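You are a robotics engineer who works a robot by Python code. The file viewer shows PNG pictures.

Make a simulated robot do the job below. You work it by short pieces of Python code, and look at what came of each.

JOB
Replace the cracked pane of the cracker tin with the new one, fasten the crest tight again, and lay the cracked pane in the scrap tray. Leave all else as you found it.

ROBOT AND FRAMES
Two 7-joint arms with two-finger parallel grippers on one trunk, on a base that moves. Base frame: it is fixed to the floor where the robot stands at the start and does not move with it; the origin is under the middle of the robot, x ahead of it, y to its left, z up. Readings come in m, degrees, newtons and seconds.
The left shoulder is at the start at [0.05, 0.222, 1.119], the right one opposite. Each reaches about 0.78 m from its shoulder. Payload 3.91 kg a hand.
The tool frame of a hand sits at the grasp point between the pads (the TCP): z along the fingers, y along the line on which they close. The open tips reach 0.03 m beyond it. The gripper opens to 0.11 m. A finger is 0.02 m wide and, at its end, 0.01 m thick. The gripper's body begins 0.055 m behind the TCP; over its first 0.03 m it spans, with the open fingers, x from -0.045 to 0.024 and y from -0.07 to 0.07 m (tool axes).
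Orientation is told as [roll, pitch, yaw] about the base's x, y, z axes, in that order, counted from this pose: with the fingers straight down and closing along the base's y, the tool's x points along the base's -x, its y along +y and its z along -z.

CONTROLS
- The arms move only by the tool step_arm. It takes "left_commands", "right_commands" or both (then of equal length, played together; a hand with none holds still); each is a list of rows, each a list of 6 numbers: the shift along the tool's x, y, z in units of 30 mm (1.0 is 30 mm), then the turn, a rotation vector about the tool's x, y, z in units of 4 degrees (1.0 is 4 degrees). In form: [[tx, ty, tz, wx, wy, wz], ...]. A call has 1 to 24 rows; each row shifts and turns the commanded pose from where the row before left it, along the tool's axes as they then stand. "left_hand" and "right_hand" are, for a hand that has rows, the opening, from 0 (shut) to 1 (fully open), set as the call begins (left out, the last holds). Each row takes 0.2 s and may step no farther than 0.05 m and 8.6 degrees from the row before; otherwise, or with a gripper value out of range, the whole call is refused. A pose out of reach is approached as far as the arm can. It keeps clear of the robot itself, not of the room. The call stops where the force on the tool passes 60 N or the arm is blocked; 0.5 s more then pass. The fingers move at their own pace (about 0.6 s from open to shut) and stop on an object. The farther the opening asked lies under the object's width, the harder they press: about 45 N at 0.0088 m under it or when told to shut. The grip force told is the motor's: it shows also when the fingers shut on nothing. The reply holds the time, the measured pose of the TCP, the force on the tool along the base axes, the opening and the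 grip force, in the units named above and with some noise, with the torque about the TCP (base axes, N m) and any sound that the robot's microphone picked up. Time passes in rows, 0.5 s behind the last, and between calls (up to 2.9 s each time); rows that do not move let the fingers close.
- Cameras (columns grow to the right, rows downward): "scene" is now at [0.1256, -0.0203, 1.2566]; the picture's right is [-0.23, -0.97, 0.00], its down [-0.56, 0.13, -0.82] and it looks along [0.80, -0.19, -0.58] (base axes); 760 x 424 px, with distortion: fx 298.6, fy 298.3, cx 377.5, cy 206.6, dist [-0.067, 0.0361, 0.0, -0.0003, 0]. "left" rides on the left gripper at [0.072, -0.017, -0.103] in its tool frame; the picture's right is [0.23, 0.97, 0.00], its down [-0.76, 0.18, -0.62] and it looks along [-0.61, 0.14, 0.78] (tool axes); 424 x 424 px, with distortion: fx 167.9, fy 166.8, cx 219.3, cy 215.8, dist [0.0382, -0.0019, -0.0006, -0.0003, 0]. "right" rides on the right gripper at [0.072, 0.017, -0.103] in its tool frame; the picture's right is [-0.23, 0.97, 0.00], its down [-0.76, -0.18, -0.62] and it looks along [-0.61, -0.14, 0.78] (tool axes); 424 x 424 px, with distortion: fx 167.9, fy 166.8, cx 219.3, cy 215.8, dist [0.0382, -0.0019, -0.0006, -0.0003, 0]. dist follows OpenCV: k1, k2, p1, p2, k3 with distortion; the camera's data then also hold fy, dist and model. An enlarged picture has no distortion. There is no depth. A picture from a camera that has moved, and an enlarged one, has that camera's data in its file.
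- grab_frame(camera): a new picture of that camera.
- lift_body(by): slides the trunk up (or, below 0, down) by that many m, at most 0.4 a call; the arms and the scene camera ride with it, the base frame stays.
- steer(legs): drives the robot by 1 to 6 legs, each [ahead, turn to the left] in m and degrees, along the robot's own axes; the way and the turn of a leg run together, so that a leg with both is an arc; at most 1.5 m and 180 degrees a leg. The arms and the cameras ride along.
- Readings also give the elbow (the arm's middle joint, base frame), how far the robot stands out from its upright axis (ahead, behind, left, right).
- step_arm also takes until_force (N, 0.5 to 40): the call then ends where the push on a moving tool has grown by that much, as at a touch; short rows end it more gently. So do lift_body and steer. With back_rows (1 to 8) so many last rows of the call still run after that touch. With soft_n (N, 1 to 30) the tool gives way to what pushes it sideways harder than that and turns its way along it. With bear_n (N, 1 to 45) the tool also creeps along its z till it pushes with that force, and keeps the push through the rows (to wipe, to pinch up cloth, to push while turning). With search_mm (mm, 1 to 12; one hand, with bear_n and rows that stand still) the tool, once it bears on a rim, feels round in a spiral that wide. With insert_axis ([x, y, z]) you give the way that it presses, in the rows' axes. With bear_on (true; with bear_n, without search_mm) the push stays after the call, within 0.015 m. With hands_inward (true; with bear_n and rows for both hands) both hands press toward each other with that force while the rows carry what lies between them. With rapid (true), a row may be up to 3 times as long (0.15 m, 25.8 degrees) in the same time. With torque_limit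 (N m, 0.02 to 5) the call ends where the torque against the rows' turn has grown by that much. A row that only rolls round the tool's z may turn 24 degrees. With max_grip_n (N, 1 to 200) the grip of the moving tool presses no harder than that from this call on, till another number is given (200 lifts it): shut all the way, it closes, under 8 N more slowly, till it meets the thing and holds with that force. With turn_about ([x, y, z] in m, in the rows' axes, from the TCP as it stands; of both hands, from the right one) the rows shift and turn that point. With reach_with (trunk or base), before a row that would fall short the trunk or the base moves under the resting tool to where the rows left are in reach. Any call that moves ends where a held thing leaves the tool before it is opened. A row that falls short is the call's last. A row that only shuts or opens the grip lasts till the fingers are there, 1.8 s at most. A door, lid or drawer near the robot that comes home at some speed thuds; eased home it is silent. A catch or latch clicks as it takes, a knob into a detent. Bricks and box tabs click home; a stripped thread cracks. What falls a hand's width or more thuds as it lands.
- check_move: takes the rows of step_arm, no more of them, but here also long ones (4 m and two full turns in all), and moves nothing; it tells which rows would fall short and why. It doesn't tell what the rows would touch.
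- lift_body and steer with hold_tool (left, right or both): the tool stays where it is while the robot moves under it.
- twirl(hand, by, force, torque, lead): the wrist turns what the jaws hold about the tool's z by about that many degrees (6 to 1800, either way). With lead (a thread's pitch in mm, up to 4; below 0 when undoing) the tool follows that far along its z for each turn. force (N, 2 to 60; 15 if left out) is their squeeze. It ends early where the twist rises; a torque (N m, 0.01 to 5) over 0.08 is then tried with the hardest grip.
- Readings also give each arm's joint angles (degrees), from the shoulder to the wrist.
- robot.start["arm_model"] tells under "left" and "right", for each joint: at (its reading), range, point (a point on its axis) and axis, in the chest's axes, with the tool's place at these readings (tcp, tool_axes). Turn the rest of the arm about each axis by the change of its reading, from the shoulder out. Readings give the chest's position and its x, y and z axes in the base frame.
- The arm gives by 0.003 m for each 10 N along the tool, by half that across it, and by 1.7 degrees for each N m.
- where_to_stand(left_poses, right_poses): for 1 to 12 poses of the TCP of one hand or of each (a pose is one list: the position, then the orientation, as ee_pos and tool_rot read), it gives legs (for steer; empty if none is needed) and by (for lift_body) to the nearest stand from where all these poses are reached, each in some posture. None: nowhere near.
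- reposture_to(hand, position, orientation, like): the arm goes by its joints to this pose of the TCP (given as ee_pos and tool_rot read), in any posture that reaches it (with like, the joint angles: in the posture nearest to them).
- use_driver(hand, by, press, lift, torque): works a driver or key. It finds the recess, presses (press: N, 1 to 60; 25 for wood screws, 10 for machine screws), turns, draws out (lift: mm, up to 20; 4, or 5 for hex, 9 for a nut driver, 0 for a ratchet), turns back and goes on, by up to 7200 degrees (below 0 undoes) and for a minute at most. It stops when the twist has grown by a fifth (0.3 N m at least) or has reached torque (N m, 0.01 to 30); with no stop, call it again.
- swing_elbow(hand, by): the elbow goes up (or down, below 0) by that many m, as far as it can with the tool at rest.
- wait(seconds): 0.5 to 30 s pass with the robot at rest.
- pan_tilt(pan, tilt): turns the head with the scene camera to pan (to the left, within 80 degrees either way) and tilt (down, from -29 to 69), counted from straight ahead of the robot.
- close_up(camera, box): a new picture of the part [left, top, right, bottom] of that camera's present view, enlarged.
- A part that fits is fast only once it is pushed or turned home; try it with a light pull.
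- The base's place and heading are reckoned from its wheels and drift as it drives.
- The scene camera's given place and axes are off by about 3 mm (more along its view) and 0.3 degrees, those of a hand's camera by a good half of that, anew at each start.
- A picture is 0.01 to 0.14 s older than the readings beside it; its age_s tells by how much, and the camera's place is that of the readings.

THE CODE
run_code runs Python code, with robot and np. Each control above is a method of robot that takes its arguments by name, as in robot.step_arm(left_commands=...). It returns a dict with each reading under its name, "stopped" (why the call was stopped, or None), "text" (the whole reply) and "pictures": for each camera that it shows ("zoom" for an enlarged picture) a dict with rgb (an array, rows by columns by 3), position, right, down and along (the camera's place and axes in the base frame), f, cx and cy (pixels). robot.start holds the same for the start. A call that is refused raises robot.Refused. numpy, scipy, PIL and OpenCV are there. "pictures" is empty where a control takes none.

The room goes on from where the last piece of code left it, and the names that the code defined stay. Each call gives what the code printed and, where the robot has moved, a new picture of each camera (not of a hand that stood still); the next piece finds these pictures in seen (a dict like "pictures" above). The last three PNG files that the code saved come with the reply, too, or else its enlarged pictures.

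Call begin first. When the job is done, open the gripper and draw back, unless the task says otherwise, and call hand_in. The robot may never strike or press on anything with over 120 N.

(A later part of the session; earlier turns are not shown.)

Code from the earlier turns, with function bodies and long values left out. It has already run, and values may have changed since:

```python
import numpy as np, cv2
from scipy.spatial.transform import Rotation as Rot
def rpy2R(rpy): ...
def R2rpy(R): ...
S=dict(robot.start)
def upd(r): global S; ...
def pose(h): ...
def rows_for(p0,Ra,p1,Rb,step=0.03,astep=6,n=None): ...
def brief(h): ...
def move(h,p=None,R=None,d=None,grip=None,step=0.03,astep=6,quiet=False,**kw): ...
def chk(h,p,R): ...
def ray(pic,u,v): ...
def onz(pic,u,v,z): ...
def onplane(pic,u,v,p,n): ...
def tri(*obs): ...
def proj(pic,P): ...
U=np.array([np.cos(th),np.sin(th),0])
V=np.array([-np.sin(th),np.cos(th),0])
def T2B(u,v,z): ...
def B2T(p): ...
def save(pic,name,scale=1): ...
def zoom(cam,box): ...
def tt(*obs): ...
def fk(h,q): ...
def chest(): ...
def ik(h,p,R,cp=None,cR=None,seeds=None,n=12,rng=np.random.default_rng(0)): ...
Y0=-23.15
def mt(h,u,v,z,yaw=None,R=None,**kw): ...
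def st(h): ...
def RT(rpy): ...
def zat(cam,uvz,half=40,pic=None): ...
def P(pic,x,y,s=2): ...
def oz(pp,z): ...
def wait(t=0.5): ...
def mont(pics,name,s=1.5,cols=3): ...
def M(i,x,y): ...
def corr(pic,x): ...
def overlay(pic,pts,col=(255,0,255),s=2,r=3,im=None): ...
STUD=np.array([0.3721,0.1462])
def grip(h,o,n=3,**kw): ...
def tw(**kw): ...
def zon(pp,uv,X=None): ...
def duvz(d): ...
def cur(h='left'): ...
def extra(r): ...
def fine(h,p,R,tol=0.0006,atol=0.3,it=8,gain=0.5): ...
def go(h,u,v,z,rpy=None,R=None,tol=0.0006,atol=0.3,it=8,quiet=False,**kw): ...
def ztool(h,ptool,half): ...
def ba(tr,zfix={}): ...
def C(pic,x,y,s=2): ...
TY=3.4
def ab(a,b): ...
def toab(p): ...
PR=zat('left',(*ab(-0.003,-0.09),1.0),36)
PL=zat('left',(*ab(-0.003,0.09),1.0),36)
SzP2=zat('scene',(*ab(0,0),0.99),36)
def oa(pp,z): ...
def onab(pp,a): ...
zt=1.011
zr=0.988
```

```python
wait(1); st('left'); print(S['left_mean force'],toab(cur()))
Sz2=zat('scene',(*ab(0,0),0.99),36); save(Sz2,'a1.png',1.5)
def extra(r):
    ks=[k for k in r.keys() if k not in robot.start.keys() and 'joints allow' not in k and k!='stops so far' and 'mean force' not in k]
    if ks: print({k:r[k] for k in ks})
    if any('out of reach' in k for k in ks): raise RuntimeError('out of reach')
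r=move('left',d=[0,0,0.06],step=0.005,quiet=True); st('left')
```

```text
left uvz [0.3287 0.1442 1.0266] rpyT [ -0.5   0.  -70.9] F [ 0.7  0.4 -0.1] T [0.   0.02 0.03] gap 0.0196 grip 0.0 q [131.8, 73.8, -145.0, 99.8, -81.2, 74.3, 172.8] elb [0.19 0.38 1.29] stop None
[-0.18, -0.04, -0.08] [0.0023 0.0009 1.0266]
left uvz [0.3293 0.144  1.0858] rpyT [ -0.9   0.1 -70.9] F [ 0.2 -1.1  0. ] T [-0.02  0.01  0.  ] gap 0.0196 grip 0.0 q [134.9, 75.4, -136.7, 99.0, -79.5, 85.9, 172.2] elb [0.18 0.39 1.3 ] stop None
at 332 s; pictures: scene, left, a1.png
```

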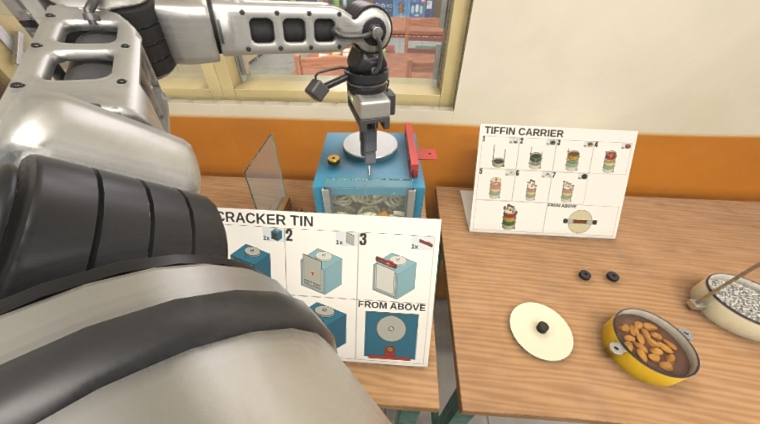

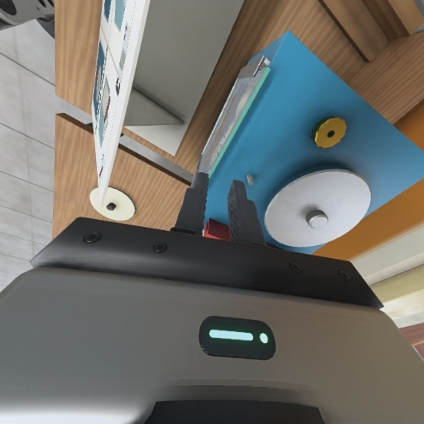

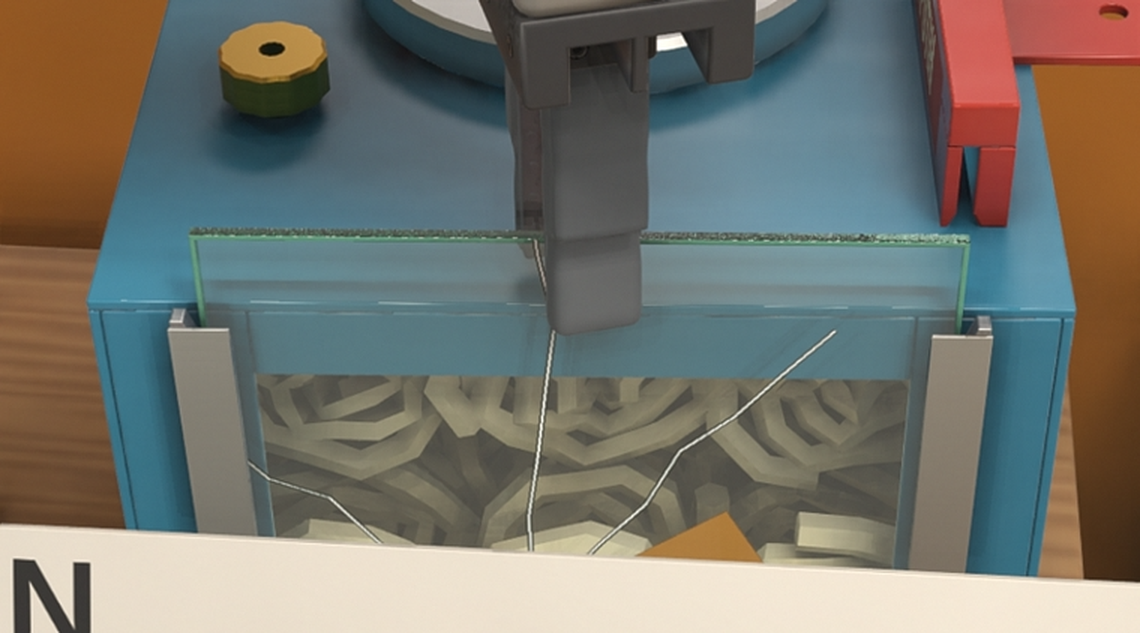

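```python
_rows_for=rows_for
def rows_for(p0,Ra,p1,Rb,step=0.03,astep=6,n=None):
    assert Rot.from_matrix(Ra.T@Rb).magnitude()<np.radians(150),'turn too large, ambiguous'
    return _rows_for(p0,Ra,p1,Rb,step,astep,n)
move('left',T2B(*ab(-0.002,0.0),1.09),RT([0,0,190]),quiet=True)
go('left',*ab(-0.002,0.0),1.07,[0,0,90+TY],tol=0.0006)
chk('left',T2B(*ab(-0.002,0),1.28),RT([0,0,90+TY]))
```

```text
left uvz [0.324  0.1428 1.0689] rpyT [ 0.  -0.1 93.4] F [ 0.7 -0.3 -0.4] T [-0.01  0.01 -0.01] gap 0.0196 grip 0.0 q [116.8, 78.8, -117.5, 101.2, -85.5, 87.9, -21.2] elb [0.18 0.4  1.27] stop None
every row is in reach
at 345 s; pictures: scene, left
```

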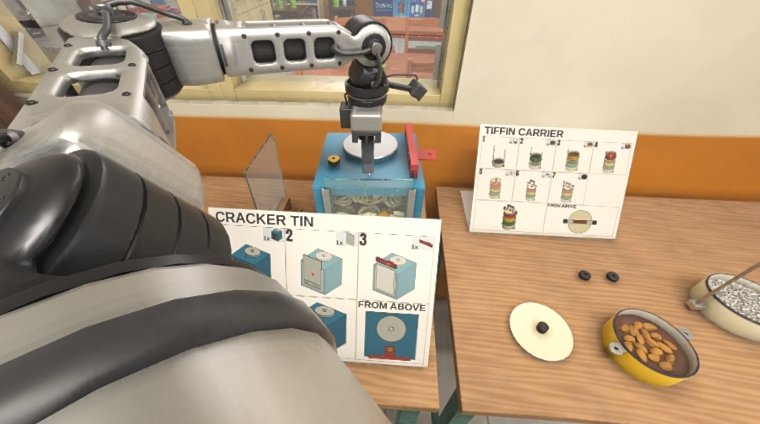

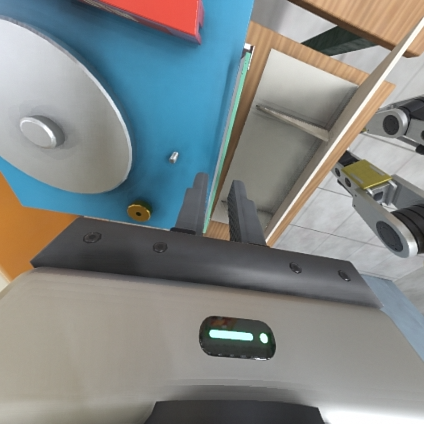

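```python
r=move('left',p=T2B(*ab(-0.002,0),1.025),step=0.004,until_force=4,quiet=True)
assert not r['stopped']
go('left',*ab(-0.002,0.0),1.024,[0,0,90+TY],tol=0.0005,atol=0.2,it=12)
print(toab(cur()))
H0=ztool('left',[0.03,0,0.03],70); save(H0,'a1.png',2)
grip('left',0.0,n=6,max_grip_n=35); wait(1); st('left'); print(S['left_mean force'])
PANE_GRIP=pose('left')
H1=ztool('left',[0.03,0,0.03],70); save(H1,'a2.png',2)
H1c=ztool('left',[0.09,0,0.015],36); save(H1c,'a3.png',2)
```

```text
left uvz [0.3243 0.1429 1.0239] rpyT [ 0.   0.  93.2] F [ 0.2 -1.1 -0.6] T [ 0.02  0.01 -0.02] gap 0.0196 grip 0.0 q [110.6, 78.3, -119.3, 100.8, -87.8, 80.4, -21.0] elb [0.19 0.39 1.26] stop None
[-0.0021 -0.0002  1.0239]
left uvz [0.3244 0.1428 1.024 ] rpyT [ 0.2  0.  93.7] F [ 0.5 -0.3  0.9] T [-0.   -0.04 -0.07] gap 0.0027 grip 35.5 q [110.5, 78.2, -119.2, 100.5, -87.4, 80.5, -20.9] elb [0.19 0.39 1.26] stop None
[0.08, 0.05, 0.23]
at 354 s; pictures: scene, left, a1.png, a2.png, a3.png
```

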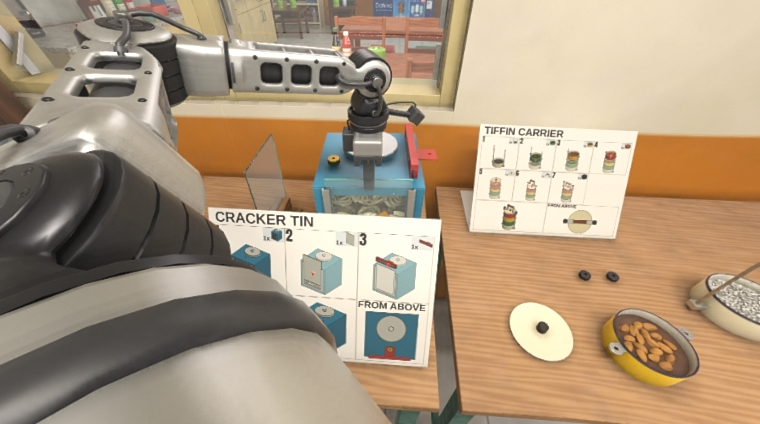

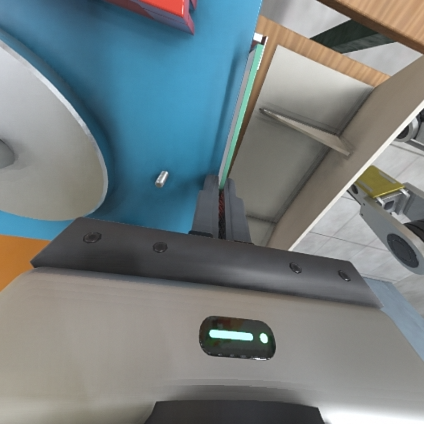

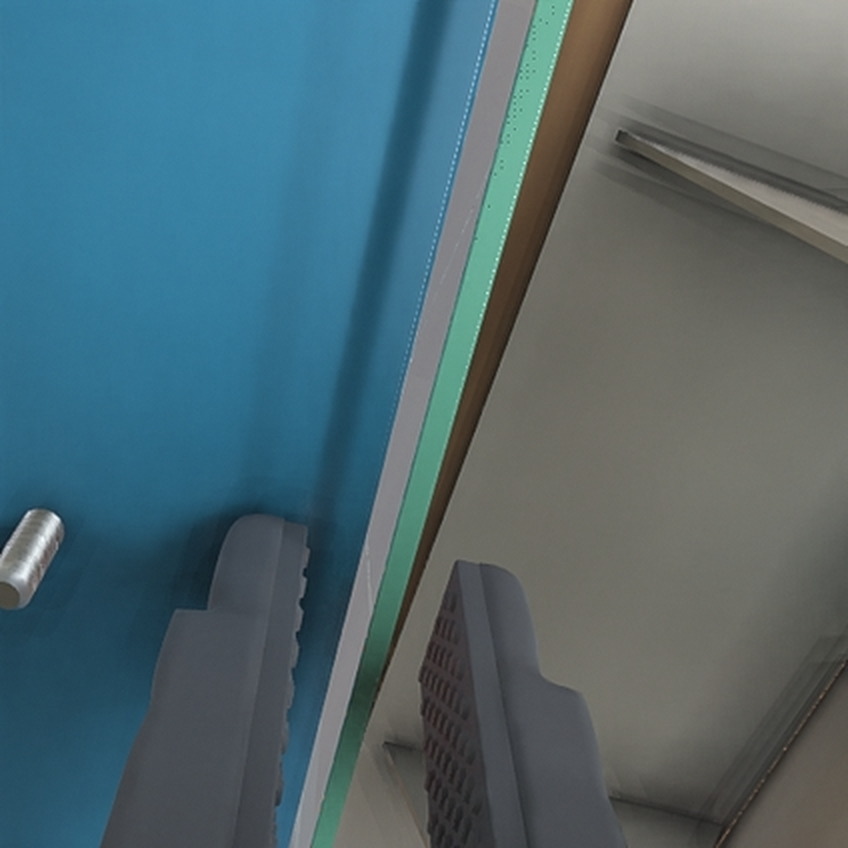

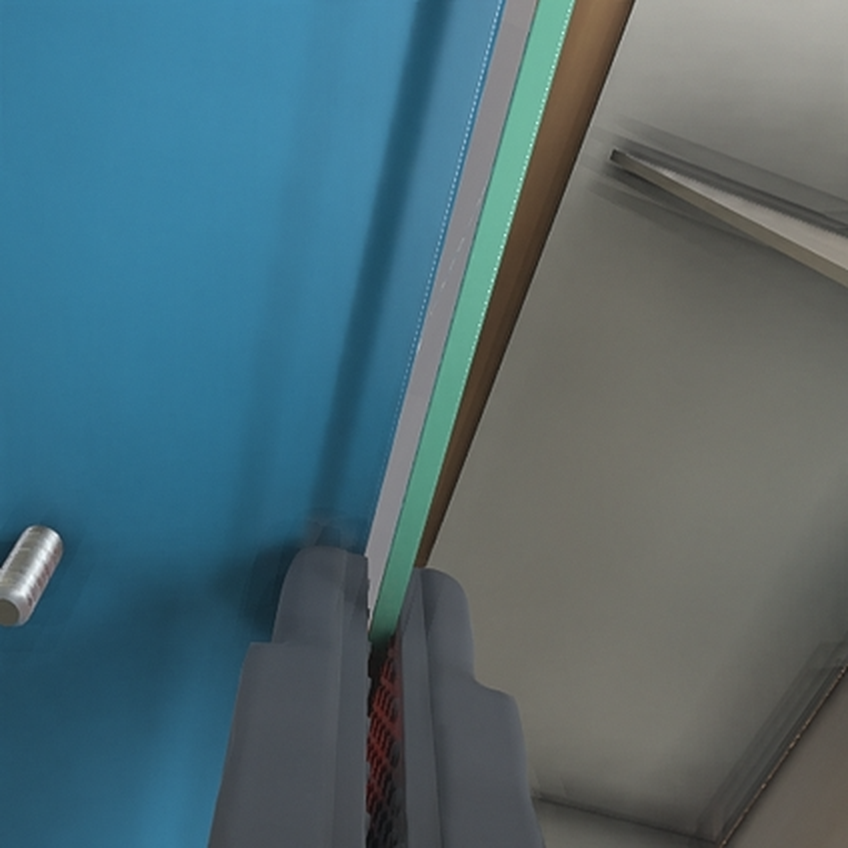

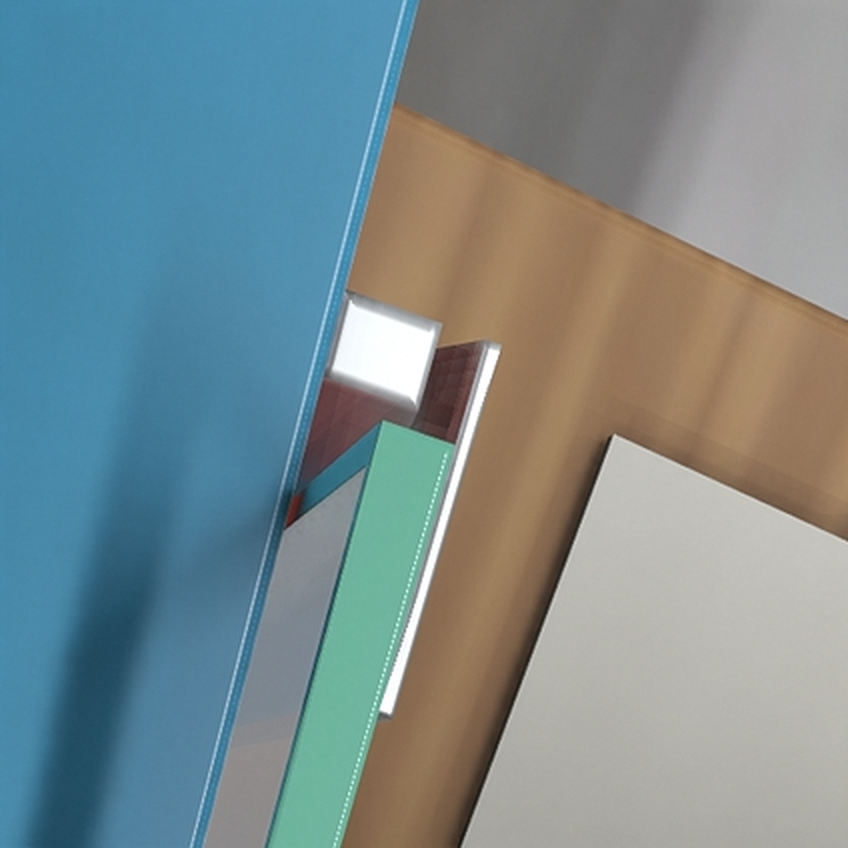

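```python
def vstep(dz,a,b,rpy=None,gain=0.5,uf=7,step=0.004):
    p0,Ra=pose('left'); R=RT(rpy if rpy is not None else [0,0,90+TY])
    tgt=T2B(*ab(a,b),p0[2]); d=(tgt-p0)*gain; d[2]=dz
    Rb=Ra@Rot.from_rotvec(Rot.from_matrix(Ra.T@R).as_rotvec()*gain).as_matrix()
    r=move('left',p0+d,Rb,step=step,until_force=uf,quiet=True)
    stop=r['stopped']; wait(0.6)
    F=np.array(S['left_mean force']);Tq=np.array(S['left_wrist_torque'])
    p,Rm=pose('left')
    print('abz',toab(cur()),'rpy',np.round(R2rpy(Rot.from_euler('z',-Y0,degrees=True).as_matrix()@Rm),1),'F',np.round([F@U,F@V,F[2]],1),'T',np.round([Tq@U,Tq@V,Tq[2]],2),'gap',S['left_finger_gap'],'q',np.round(S['left_joint angles']),stop)
    return stop,F
for dz in [0.01,0.02,0.03,0.03]:
    stop,F=vstep(dz,-0.002,0)
    if stop or np.linalg.norm(F[:2])>4: break
Sz2=zat('scene',(*ab(0,0),1.03),55); save(Sz2,'a1.png',1.5)
```

```text
abz [-0.0019 -0.      1.0331] rpy [ 0.1 -0.1 93.4] F [ 0.1  0.1 -3.2] T [ 0.02 -0.    0.02] gap 0.0027 q [ 111.   78. -118.  101.  -87.   82.  -21.] None
abz [-0.0021 -0.0007  1.0534] rpy [ 0.1 -0.1 93.4] F [-0.3  0.1 -3.4] T [-0.01  0.01 -0.01] gap 0.0027 q [ 117.   78. -121.  101.  -86.   85.  -21.] None
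abz [-0.001  -0.0013  1.0818] rpy [ 0.2 -0.1 93.4] F [-0.4  0.  -2.8] T [-0.02  0.04  0.01] gap 0.0027 q [ 120.   78. -118.  100.  -84.   90.  -22.] None
abz [-0.0023 -0.0004  1.1117] rpy [ 0.1  0.  93.5] F [ 0.3 -1.1 -3.1] T [-0.09 -0.    0.  ] gap 0.0027 q [ 122.   78. -116.  100.  -83.   95.  -22.] None
at 364 s; pictures: scene, left, a1.png
```

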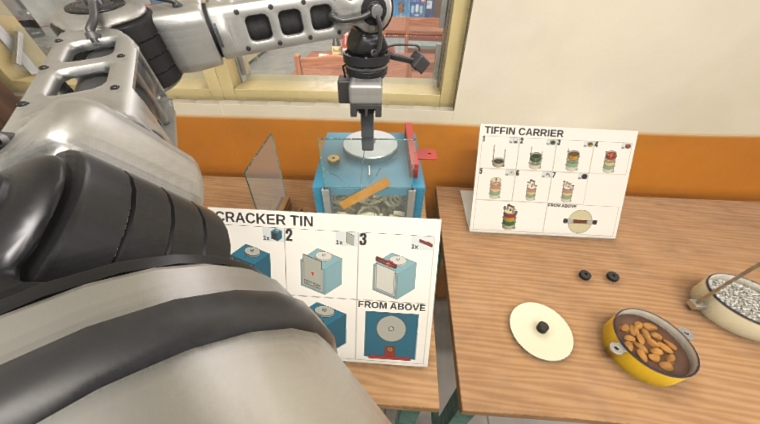

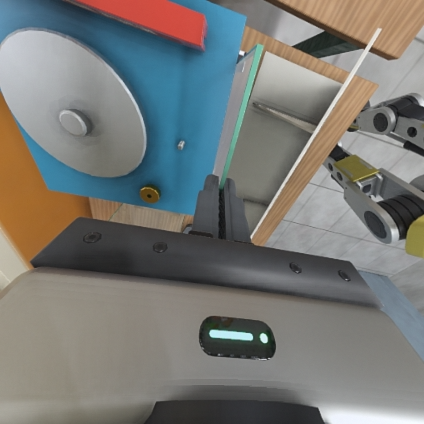

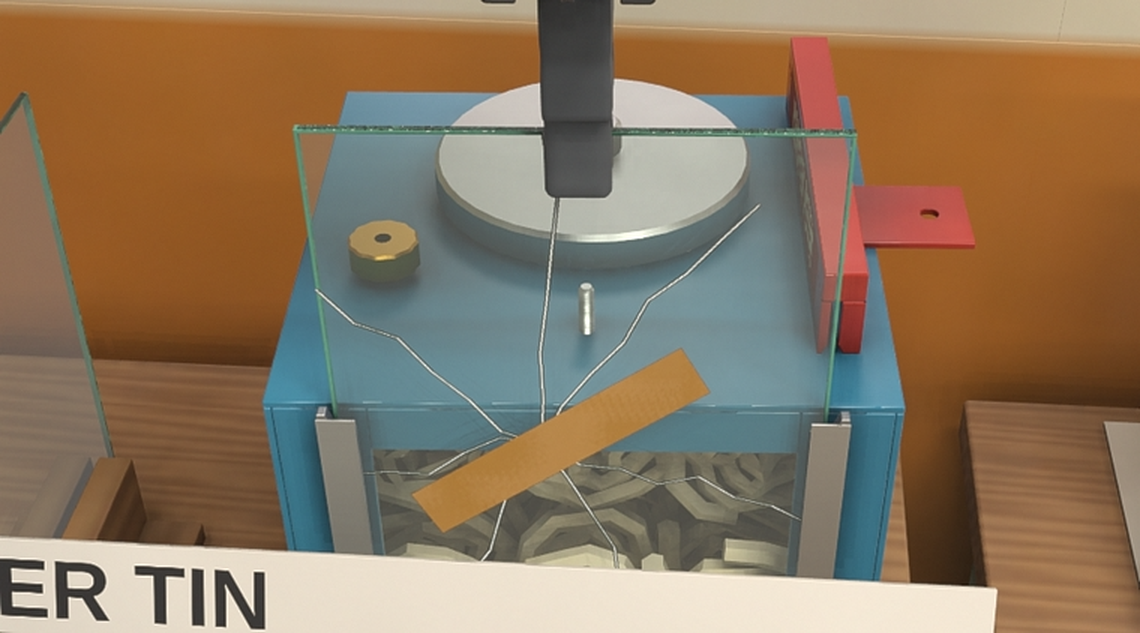

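```python
for dz in [0.03,0.03,0.03,0.02]:
    stop,F=vstep(dz,-0.002,0)
    if stop or np.linalg.norm(F[:2])>4: break
Sz2=zat('scene',(*ab(0,0),1.0),45); save(Sz2,'a1.png',1.5)
```

```text
abz [-0.0027  0.0007  1.141 ] rpy [-0.2  0.2 93.5] F [-0.2 -0.2 -3.2] T [-0.05 -0.   -0.02] gap 0.0027 q [ 124.   77. -113.   99.  -82.   99.  -21.] None
abz [-0.0014 -0.0008  1.1719] rpy [-0.1  0.2 93.4] F [-0.4 -0.2 -2.7] T [-0.01  0.12  0.02] gap 0.0027 q [ 129.   75. -114.   97.  -79.  103.  -22.] None
abz [-0.0029  0.0008  1.2031] rpy [-0.3  0.1 93.4] F [-0.   0.2 -3.4] T [-0.01  0.04  0.03] gap 0.0027 q [ 131.   74. -112.   94.  -78.  107.  -22.] None
abz [-0.0011 -0.0009  1.2217] rpy [ 0.1  0.  93.4] F [-0.2  0.  -3.3] T [-0.02  0.06  0.  ] gap 0.0027 q [ 132.   72. -110.   91.  -77.  110.  -23.] None
at 374 s; pictures: scene, left, a1.png
```

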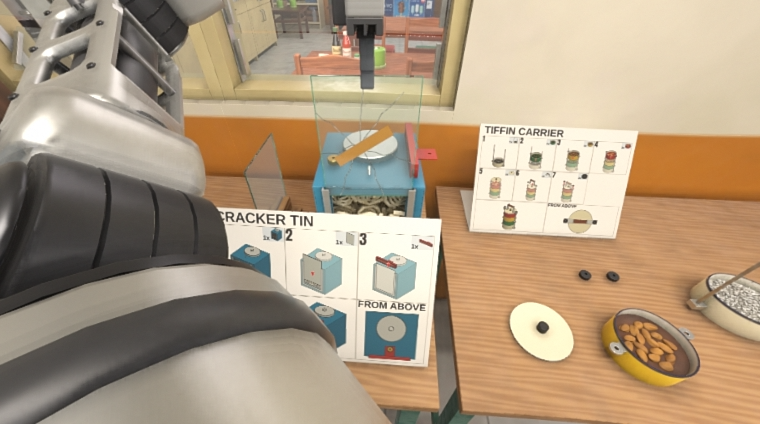

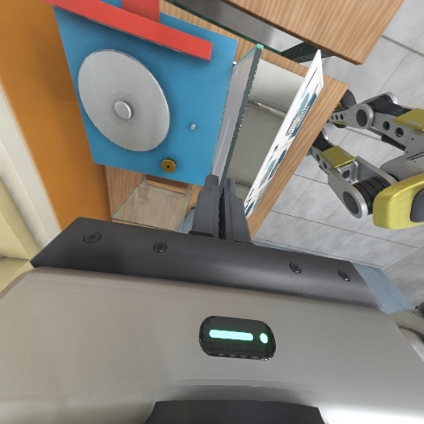

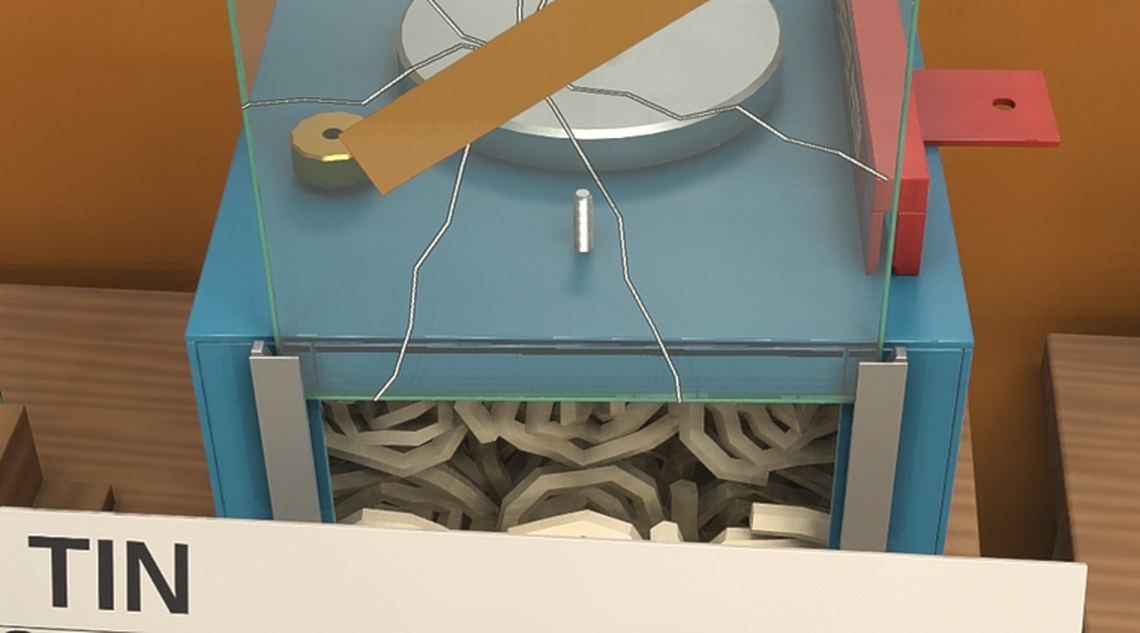

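```python
print('bottom edge',onab(P(Sz2,376,399,1.5),-0.004),onab(P(Sz2,680,402,1.5),-0.004),'tin top edge',onab(P(Sz2,187,336,1.5),0),onab(P(Sz2,973,343,1.5),0))
REF0=ztool('left',[0.09,0,0.245],36); save(REF0,'a1.png',2)
stop,F=vstep(0.014,-0.002,0)
stop,F=vstep(0.014,-0.002,0)
REF1=ztool('left',[0.09,0,0.245],36); save(REF1,'a2.png',2)
REF1t=ztool('left',[0.09,0,0.015],36)
REFs=zat('scene',(*ab(0,0),1.0),36); save(REFs,'a3.png',1.5)
```

```text
bottom edge [-0.004   0.0584  0.9751] [-0.004  -0.0313  0.9743] tin top edge [-0.      0.1118  0.9953] [ 0.     -0.116   0.9935]
abz [-0.0021  0.0005  1.2372] rpy [-0.3  0.1 93.4] F [ 0.2  0.1 -3. ] T [0.02 0.04 0.02] gap 0.0027 q [ 133.   71. -109.   90.  -76.  111.  -23.] None
abz [-0.0012  0.0006  1.2495] rpy [ 0.4  0.  93.4] F [ 0.6  0.3 -3.1] T [ 0.03 -0.01 -0.02] gap 0.0027 q [ 134.   69. -108.   88.  -75.  113.  -23.] None
at 377 s; pictures: scene, left, a1.png, a2.png, a3.png
```

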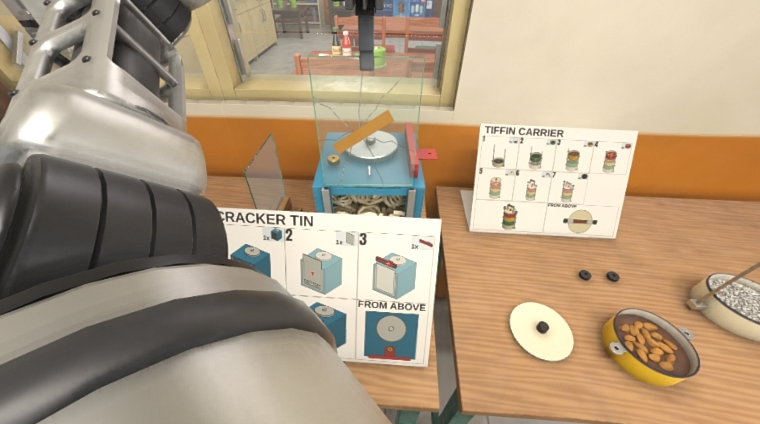

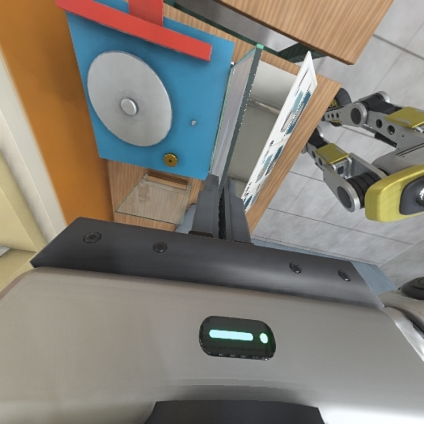

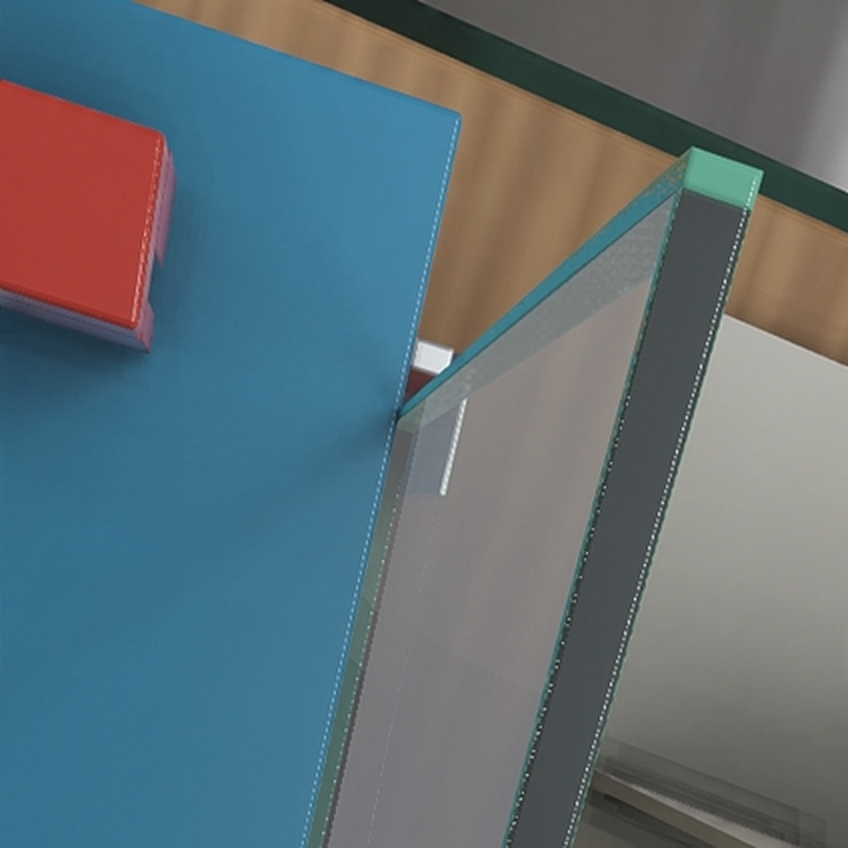

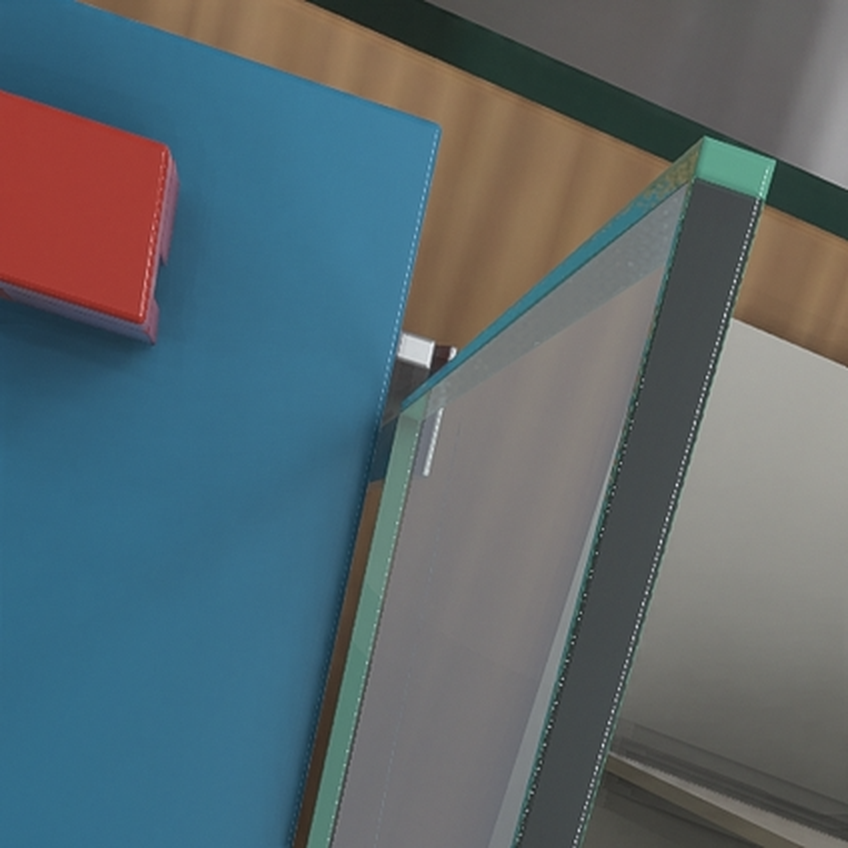

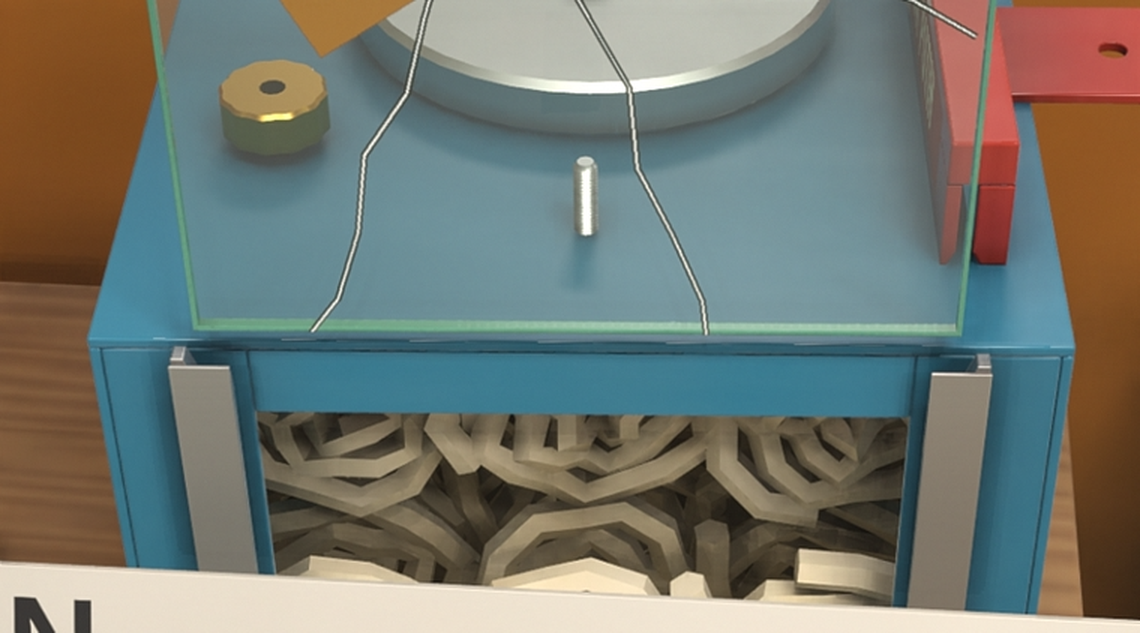

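```python
move('left',d=[0,0,0.028],step=0.01,quiet=True); st('left')
r=chk('left',T2B(0.30,0.60,1.275),RT([0,0,85]))
if 'every row' in r['text']:
    mt('left',0.30,0.60,1.275,R=RT([0,0,85]),step=0.02)
    wait()
```

```text
left uvz [0.3248 0.1423 1.2785] rpyT [ 0.4  0.1 93.6] F [-0.1 -0.6 -3.1] T [-0.01 -0.01  0.01] gap 0.0027 grip 35.6 q [139.0, 66.1, -112.0, 83.5, -72.9, 115.2, -24.6] elb [0.19 0.36 1.34] stop None
left hand would fall short: row 3, 4, 5, 6, 7, 8, 9, 10, 11, 12 (row 3: joint 1, 6 at its end (1 is at the shoulder); short by 0.038 m and 1.0 degrees; another posture of the arm reaches the last pose; with reach_with the robot looks for a place from which the rows are in reach)
at 378 s; pictures: scene, left
```

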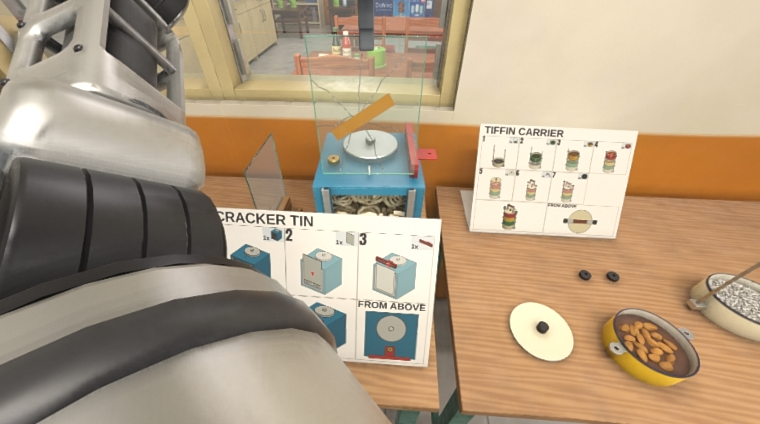

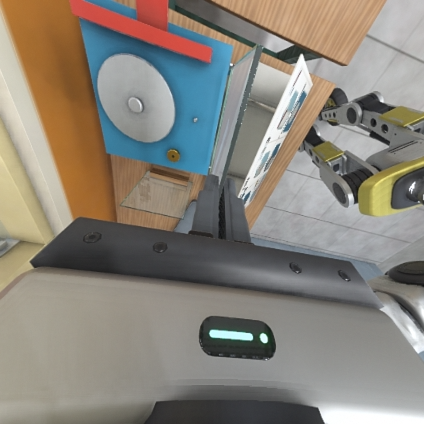

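```python
def RTilt(tilt,az=TY,yaw=90):
    # fingers lean by tilt from straight down toward table-frame azimuth az
    return Rot.from_euler('z',Y0+az,degrees=True).as_matrix()@Rot.from_euler('y',-tilt,degrees=True).as_matrix()@rpy2R([0,0,yaw])
def chkpath(h,wps):
    p0,Ra=pose(h); rows=[]
    for p,R in wps:
        rows+=rows_for(p0,Ra,p,R,n=24//len(wps)); p0,Ra=p,R
    r=robot.check_move(**{h+'_commands':[[float(x) for x in rr] for rr in rows]})
    print(r['text']); return 'every row' in r['text']
W=[(T2B(0.25,0.22,1.265),RTilt(25)),(T2B(0.20,0.58,1.265),RTilt(25))]
print(W[0][1][:,2]@U)
ok=chkpath('left',W)
```

```text
0.42187438087747664
left hand would fall short: row 9, 10, 11, 12, 13, 14, 15, 16, 17, 18, 19, 20, 21, 22, 23, 24 (row 9: joint 1, 6 at its end (1 is at the shoulder); short by 0.011 m and 2.0 degrees; another posture of the arm reaches the last pose; with reach_with the robot looks for a place from which the rows are in reach)
at 378 s; pictures: scene
```

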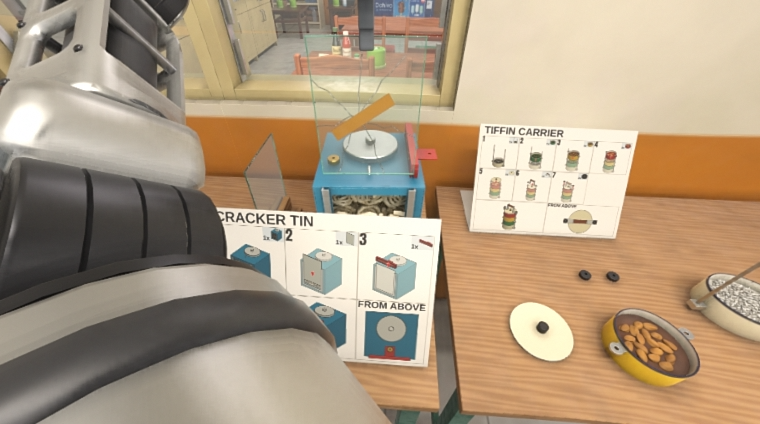

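```python
r=upd(robot.steer(legs=[[0,8]])); print(r['stopped'],S['robot x, y, heading']); wait(); st('left')
p,R=pose('left'); wr=p-0.19*R[:,2]
R2=RTilt(20,az=TY+8); p2=wr+0.19*R2[:,2]
print(B2T(p2),B2T(p2+0.251*R2[:,2]))
if chkpath('left',[(p2,R2)]):
    move('left',p2,R2,step=0.012,astep=3,quiet=True,max_grip_n=50); wait(); st('left')
```

```text
None [0.2332, -0.2212, -59.6]
left uvz [0.3163 0.2235 1.2783] rpyT [  0.4   0.1 101.4] F [ 0.4  1.3 -2.7] T [-0.01 -0.    0.01] gap 0.0027 grip 35.5 q [138.9, 66.0, -111.9, 83.5, -72.9, 115.3, -24.6] elb [0.15 0.42 1.34] stop None
[0.3812 0.237  1.2898] [0.4654 0.2539 1.0539]
every row is in reach
left uvz [0.3793 0.236  1.2907] rpyT [-19.9  -0.1 101.4] F [-0.1  0.6 -4. ] T [-0.05  0.16  0.  ] gap 0.0027 grip 35.7 q [139.2, 65.8, -112.3, 83.4, -91.9, 105.8, -31.3] elb [0.15 0.42 1.34] stop None
at 383 s; pictures: scene, right, left
```

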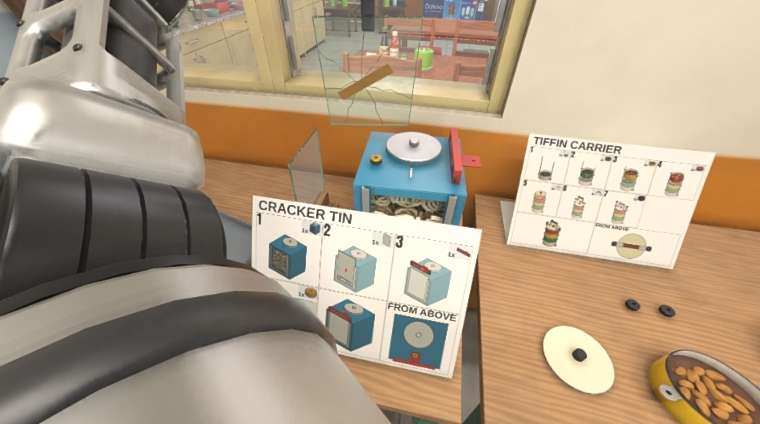

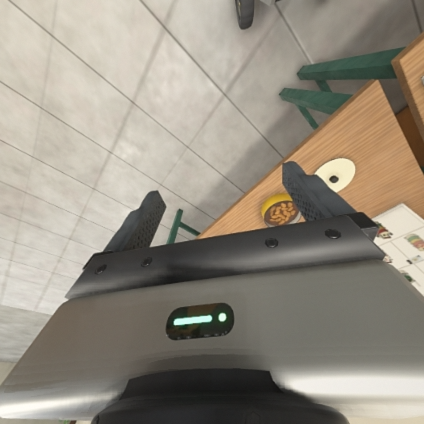

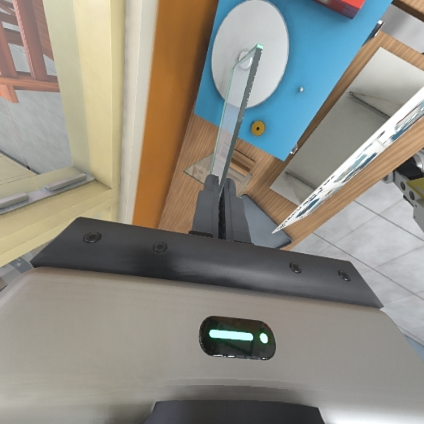

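```python
r=upd(robot.steer(legs=[[0,37]])); print(r['stopped'],S['robot x, y, heading']); wait(); st('left')
upd(robot.pan_tilt(pan=45,tilt=42))
TRs=robot.grab_frame(camera='scene')['pictures']['scene']
TRl=robot.grab_frame(camera='left')['pictures']['left']
save(TRl,'a1.png',2)
```

```text
None [0.2374, -0.2231, -22.0]
left uvz [0.1747 0.6    1.2908] rpyT [-19.8  -0.2 138.7] F [-0.6  0.5 -3.4] T [-0.09  0.04 -0.01] gap 0.0027 grip 35.1 q [139.2, 65.8, -112.1, 83.4, -92.0, 105.9, -31.3] elb [-0.12  0.6   1.34] stop None
at 387 s; pictures: scene, right, left, a1.png
```

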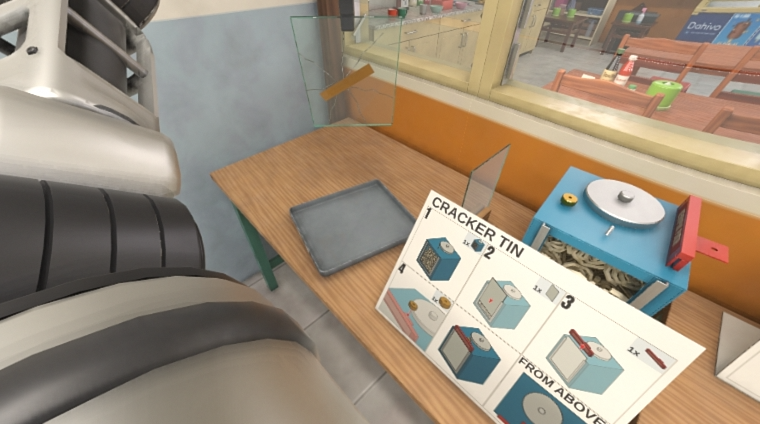

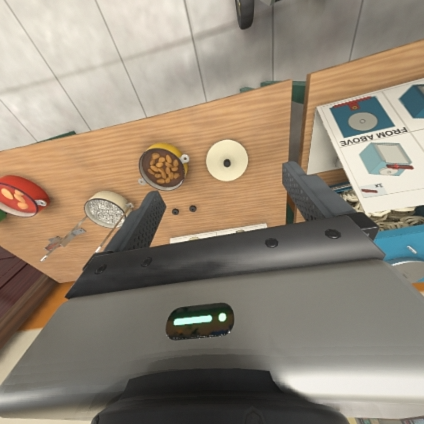

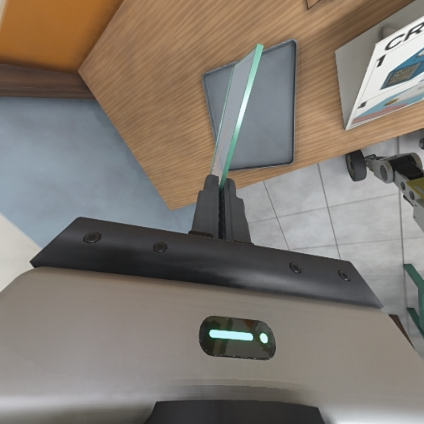

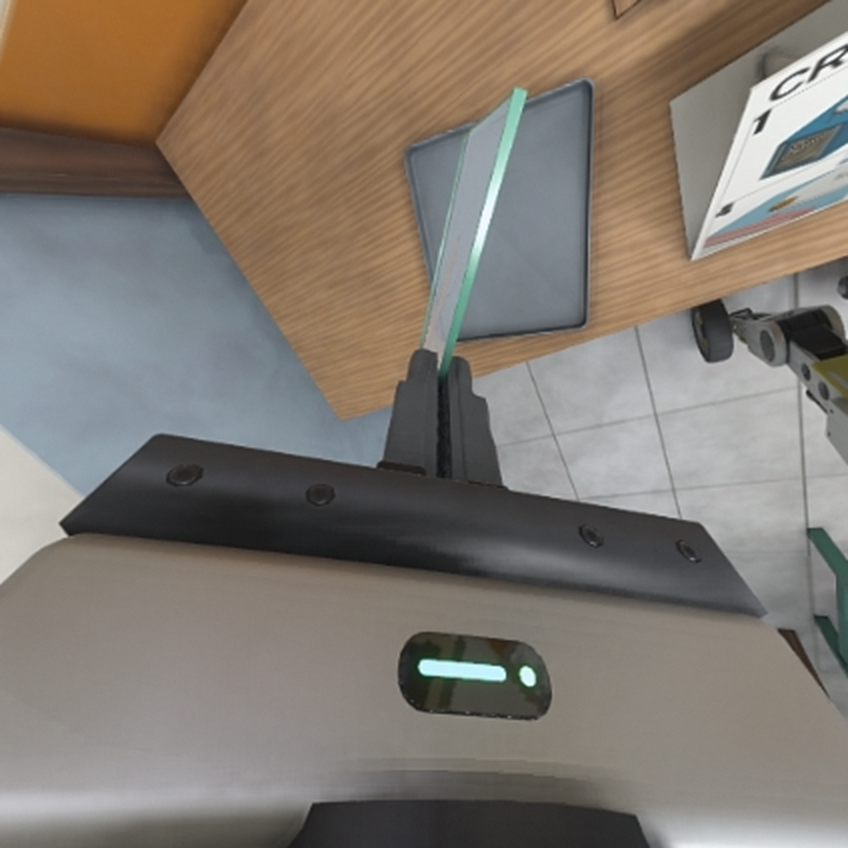

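```python
W=[(T2B(0.20,0.65,1.16),RTilt(20,az=-13))]
if chkpath('left',W):
    move('left',*W[0],step=0.015,astep=4,quiet=True); wait(); st('left')
TRl=robot.grab_frame(camera='left')['pictures']['left']
T1=zat('left',(0.22,0.66,0.77),100); save(T1,'a1.png',2)
T2=zat('scene',(0.22,0.66,0.77),60); save(T2,'a2.png',1.5)
```

```text
every row is in reach
left uvz [0.1992 0.6496 1.1627] rpyT [-20.2  -0.3  77.4] F [-0.3 -0.2 -3.9] T [ 0.03  0.13 -0.03] gap 0.0027 grip 35.2 q [122.4, 77.6, -111.1, 76.4, -80.8, 82.4, -105.6] elb [-0.15  0.63  1.28] stop None
at 391 s; pictures: scene, left, a1.png, a2.png
```

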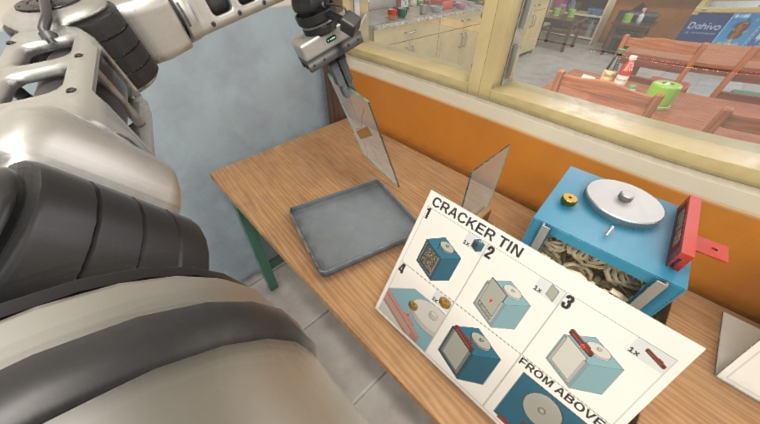

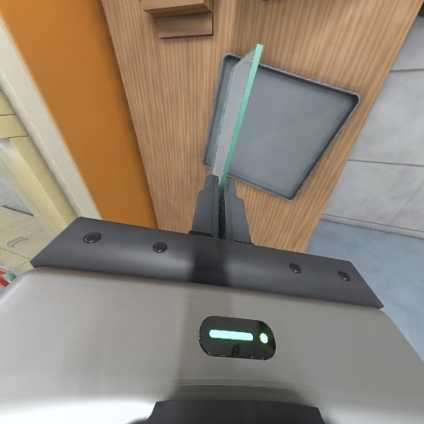

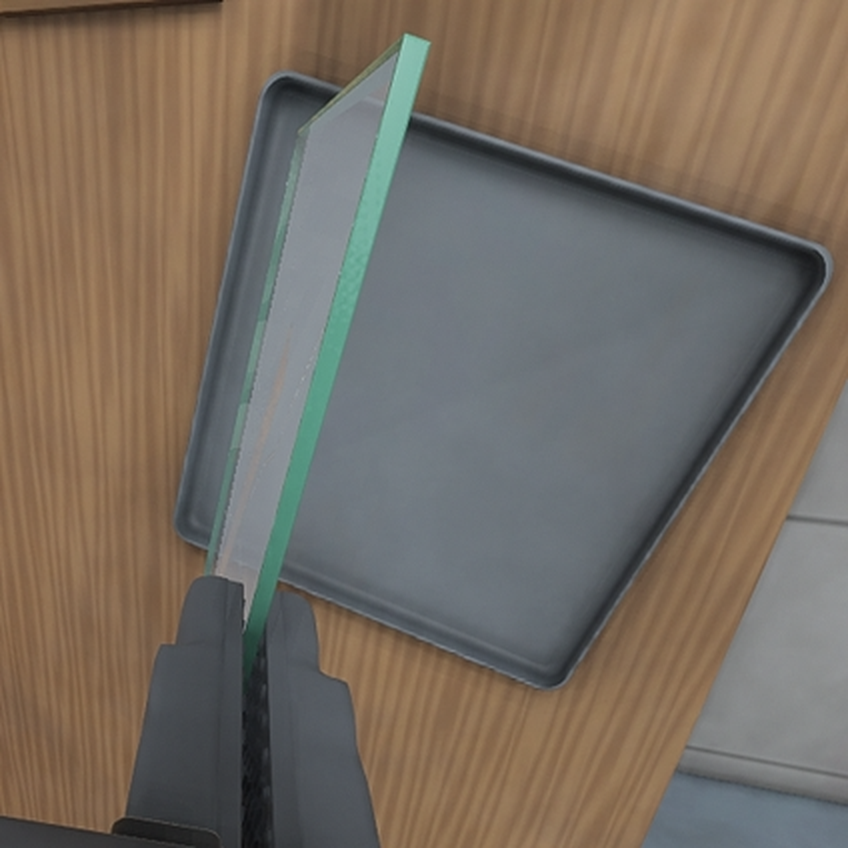

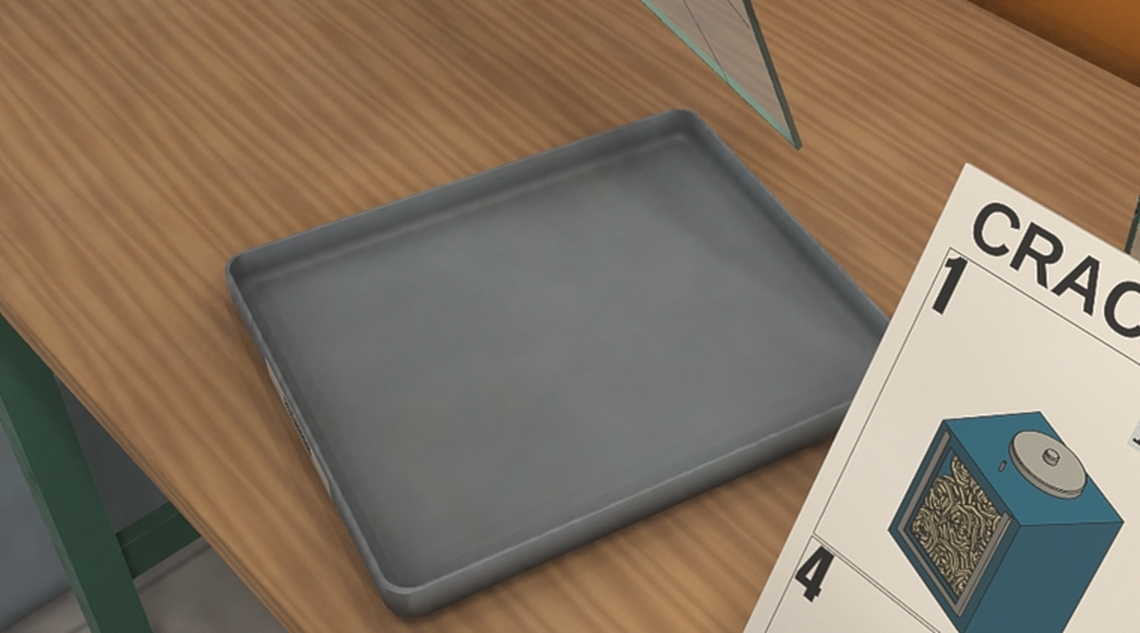

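```python
print('near-left',tt(C(T1,560,686),P(T2,229,263,1.5)))
print('far-left',tt(C(T1,178,535),P(T2,688,112,1.5)))
print('near-right',tt(C(T1,828,254),P(T2,396,585,1.5)))
print('pane low right',tt(C(T1,300,133),P(T2,799,149,1.5)))
p,R=pose('left'); print(R.T@(tri(C(T1,300,133),P(T2,799,149,1.5))[0]-p))
zr=0.775
cs=[oz(C(T1,*q),zr) for q in [(560,686),(178,535),(271,75),(828,254)]]
print(np.array(cs)); Tc=np.mean(cs,0); print(Tc)
e=(cs[1]-cs[0]+cs[2]-cs[3])/2; print(np.linalg.norm(e),np.degrees(np.arctan2(e[1],e[0])),np.linalg.norm(cs[0]-cs[3]))
for q in [(222,280),(200,400),(700,480),(620,600)]: 
    x=oz(C(T1,*q),zr)-Tc; print(x@e/np.linalg.norm(e))
```

```text
near-left (array([0.1039, 0.8241, 0.7747]), [0.0004, 0.0004])
far-left (array([0.3989, 0.7577, 0.7632]), [0.0018, 0.0018])
near-right (array([0.0427, 0.5768, 0.775 ]), [0.0025, 0.0025])
pane low right (array([0.266 , 0.544 , 0.9275]), [0.0003, 0.0003])
[ 0.0896 -0.0019  0.2508]
[[0.1042 0.8236 0.775 ]
 [0.3919 0.7546 0.775 ]
 [0.3293 0.5027 0.775 ]
 [0.0447 0.5753 0.775 ]]
[0.2175 0.664  0.775 ]
0.2947949402656183 -13.899527834687847 0.2553862208725028
0.1521145910914521
0.1510768188006565
-0.15304260686315246
-0.15135279355551606
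at 391 s; pictures: none, as the robot has not moved
```

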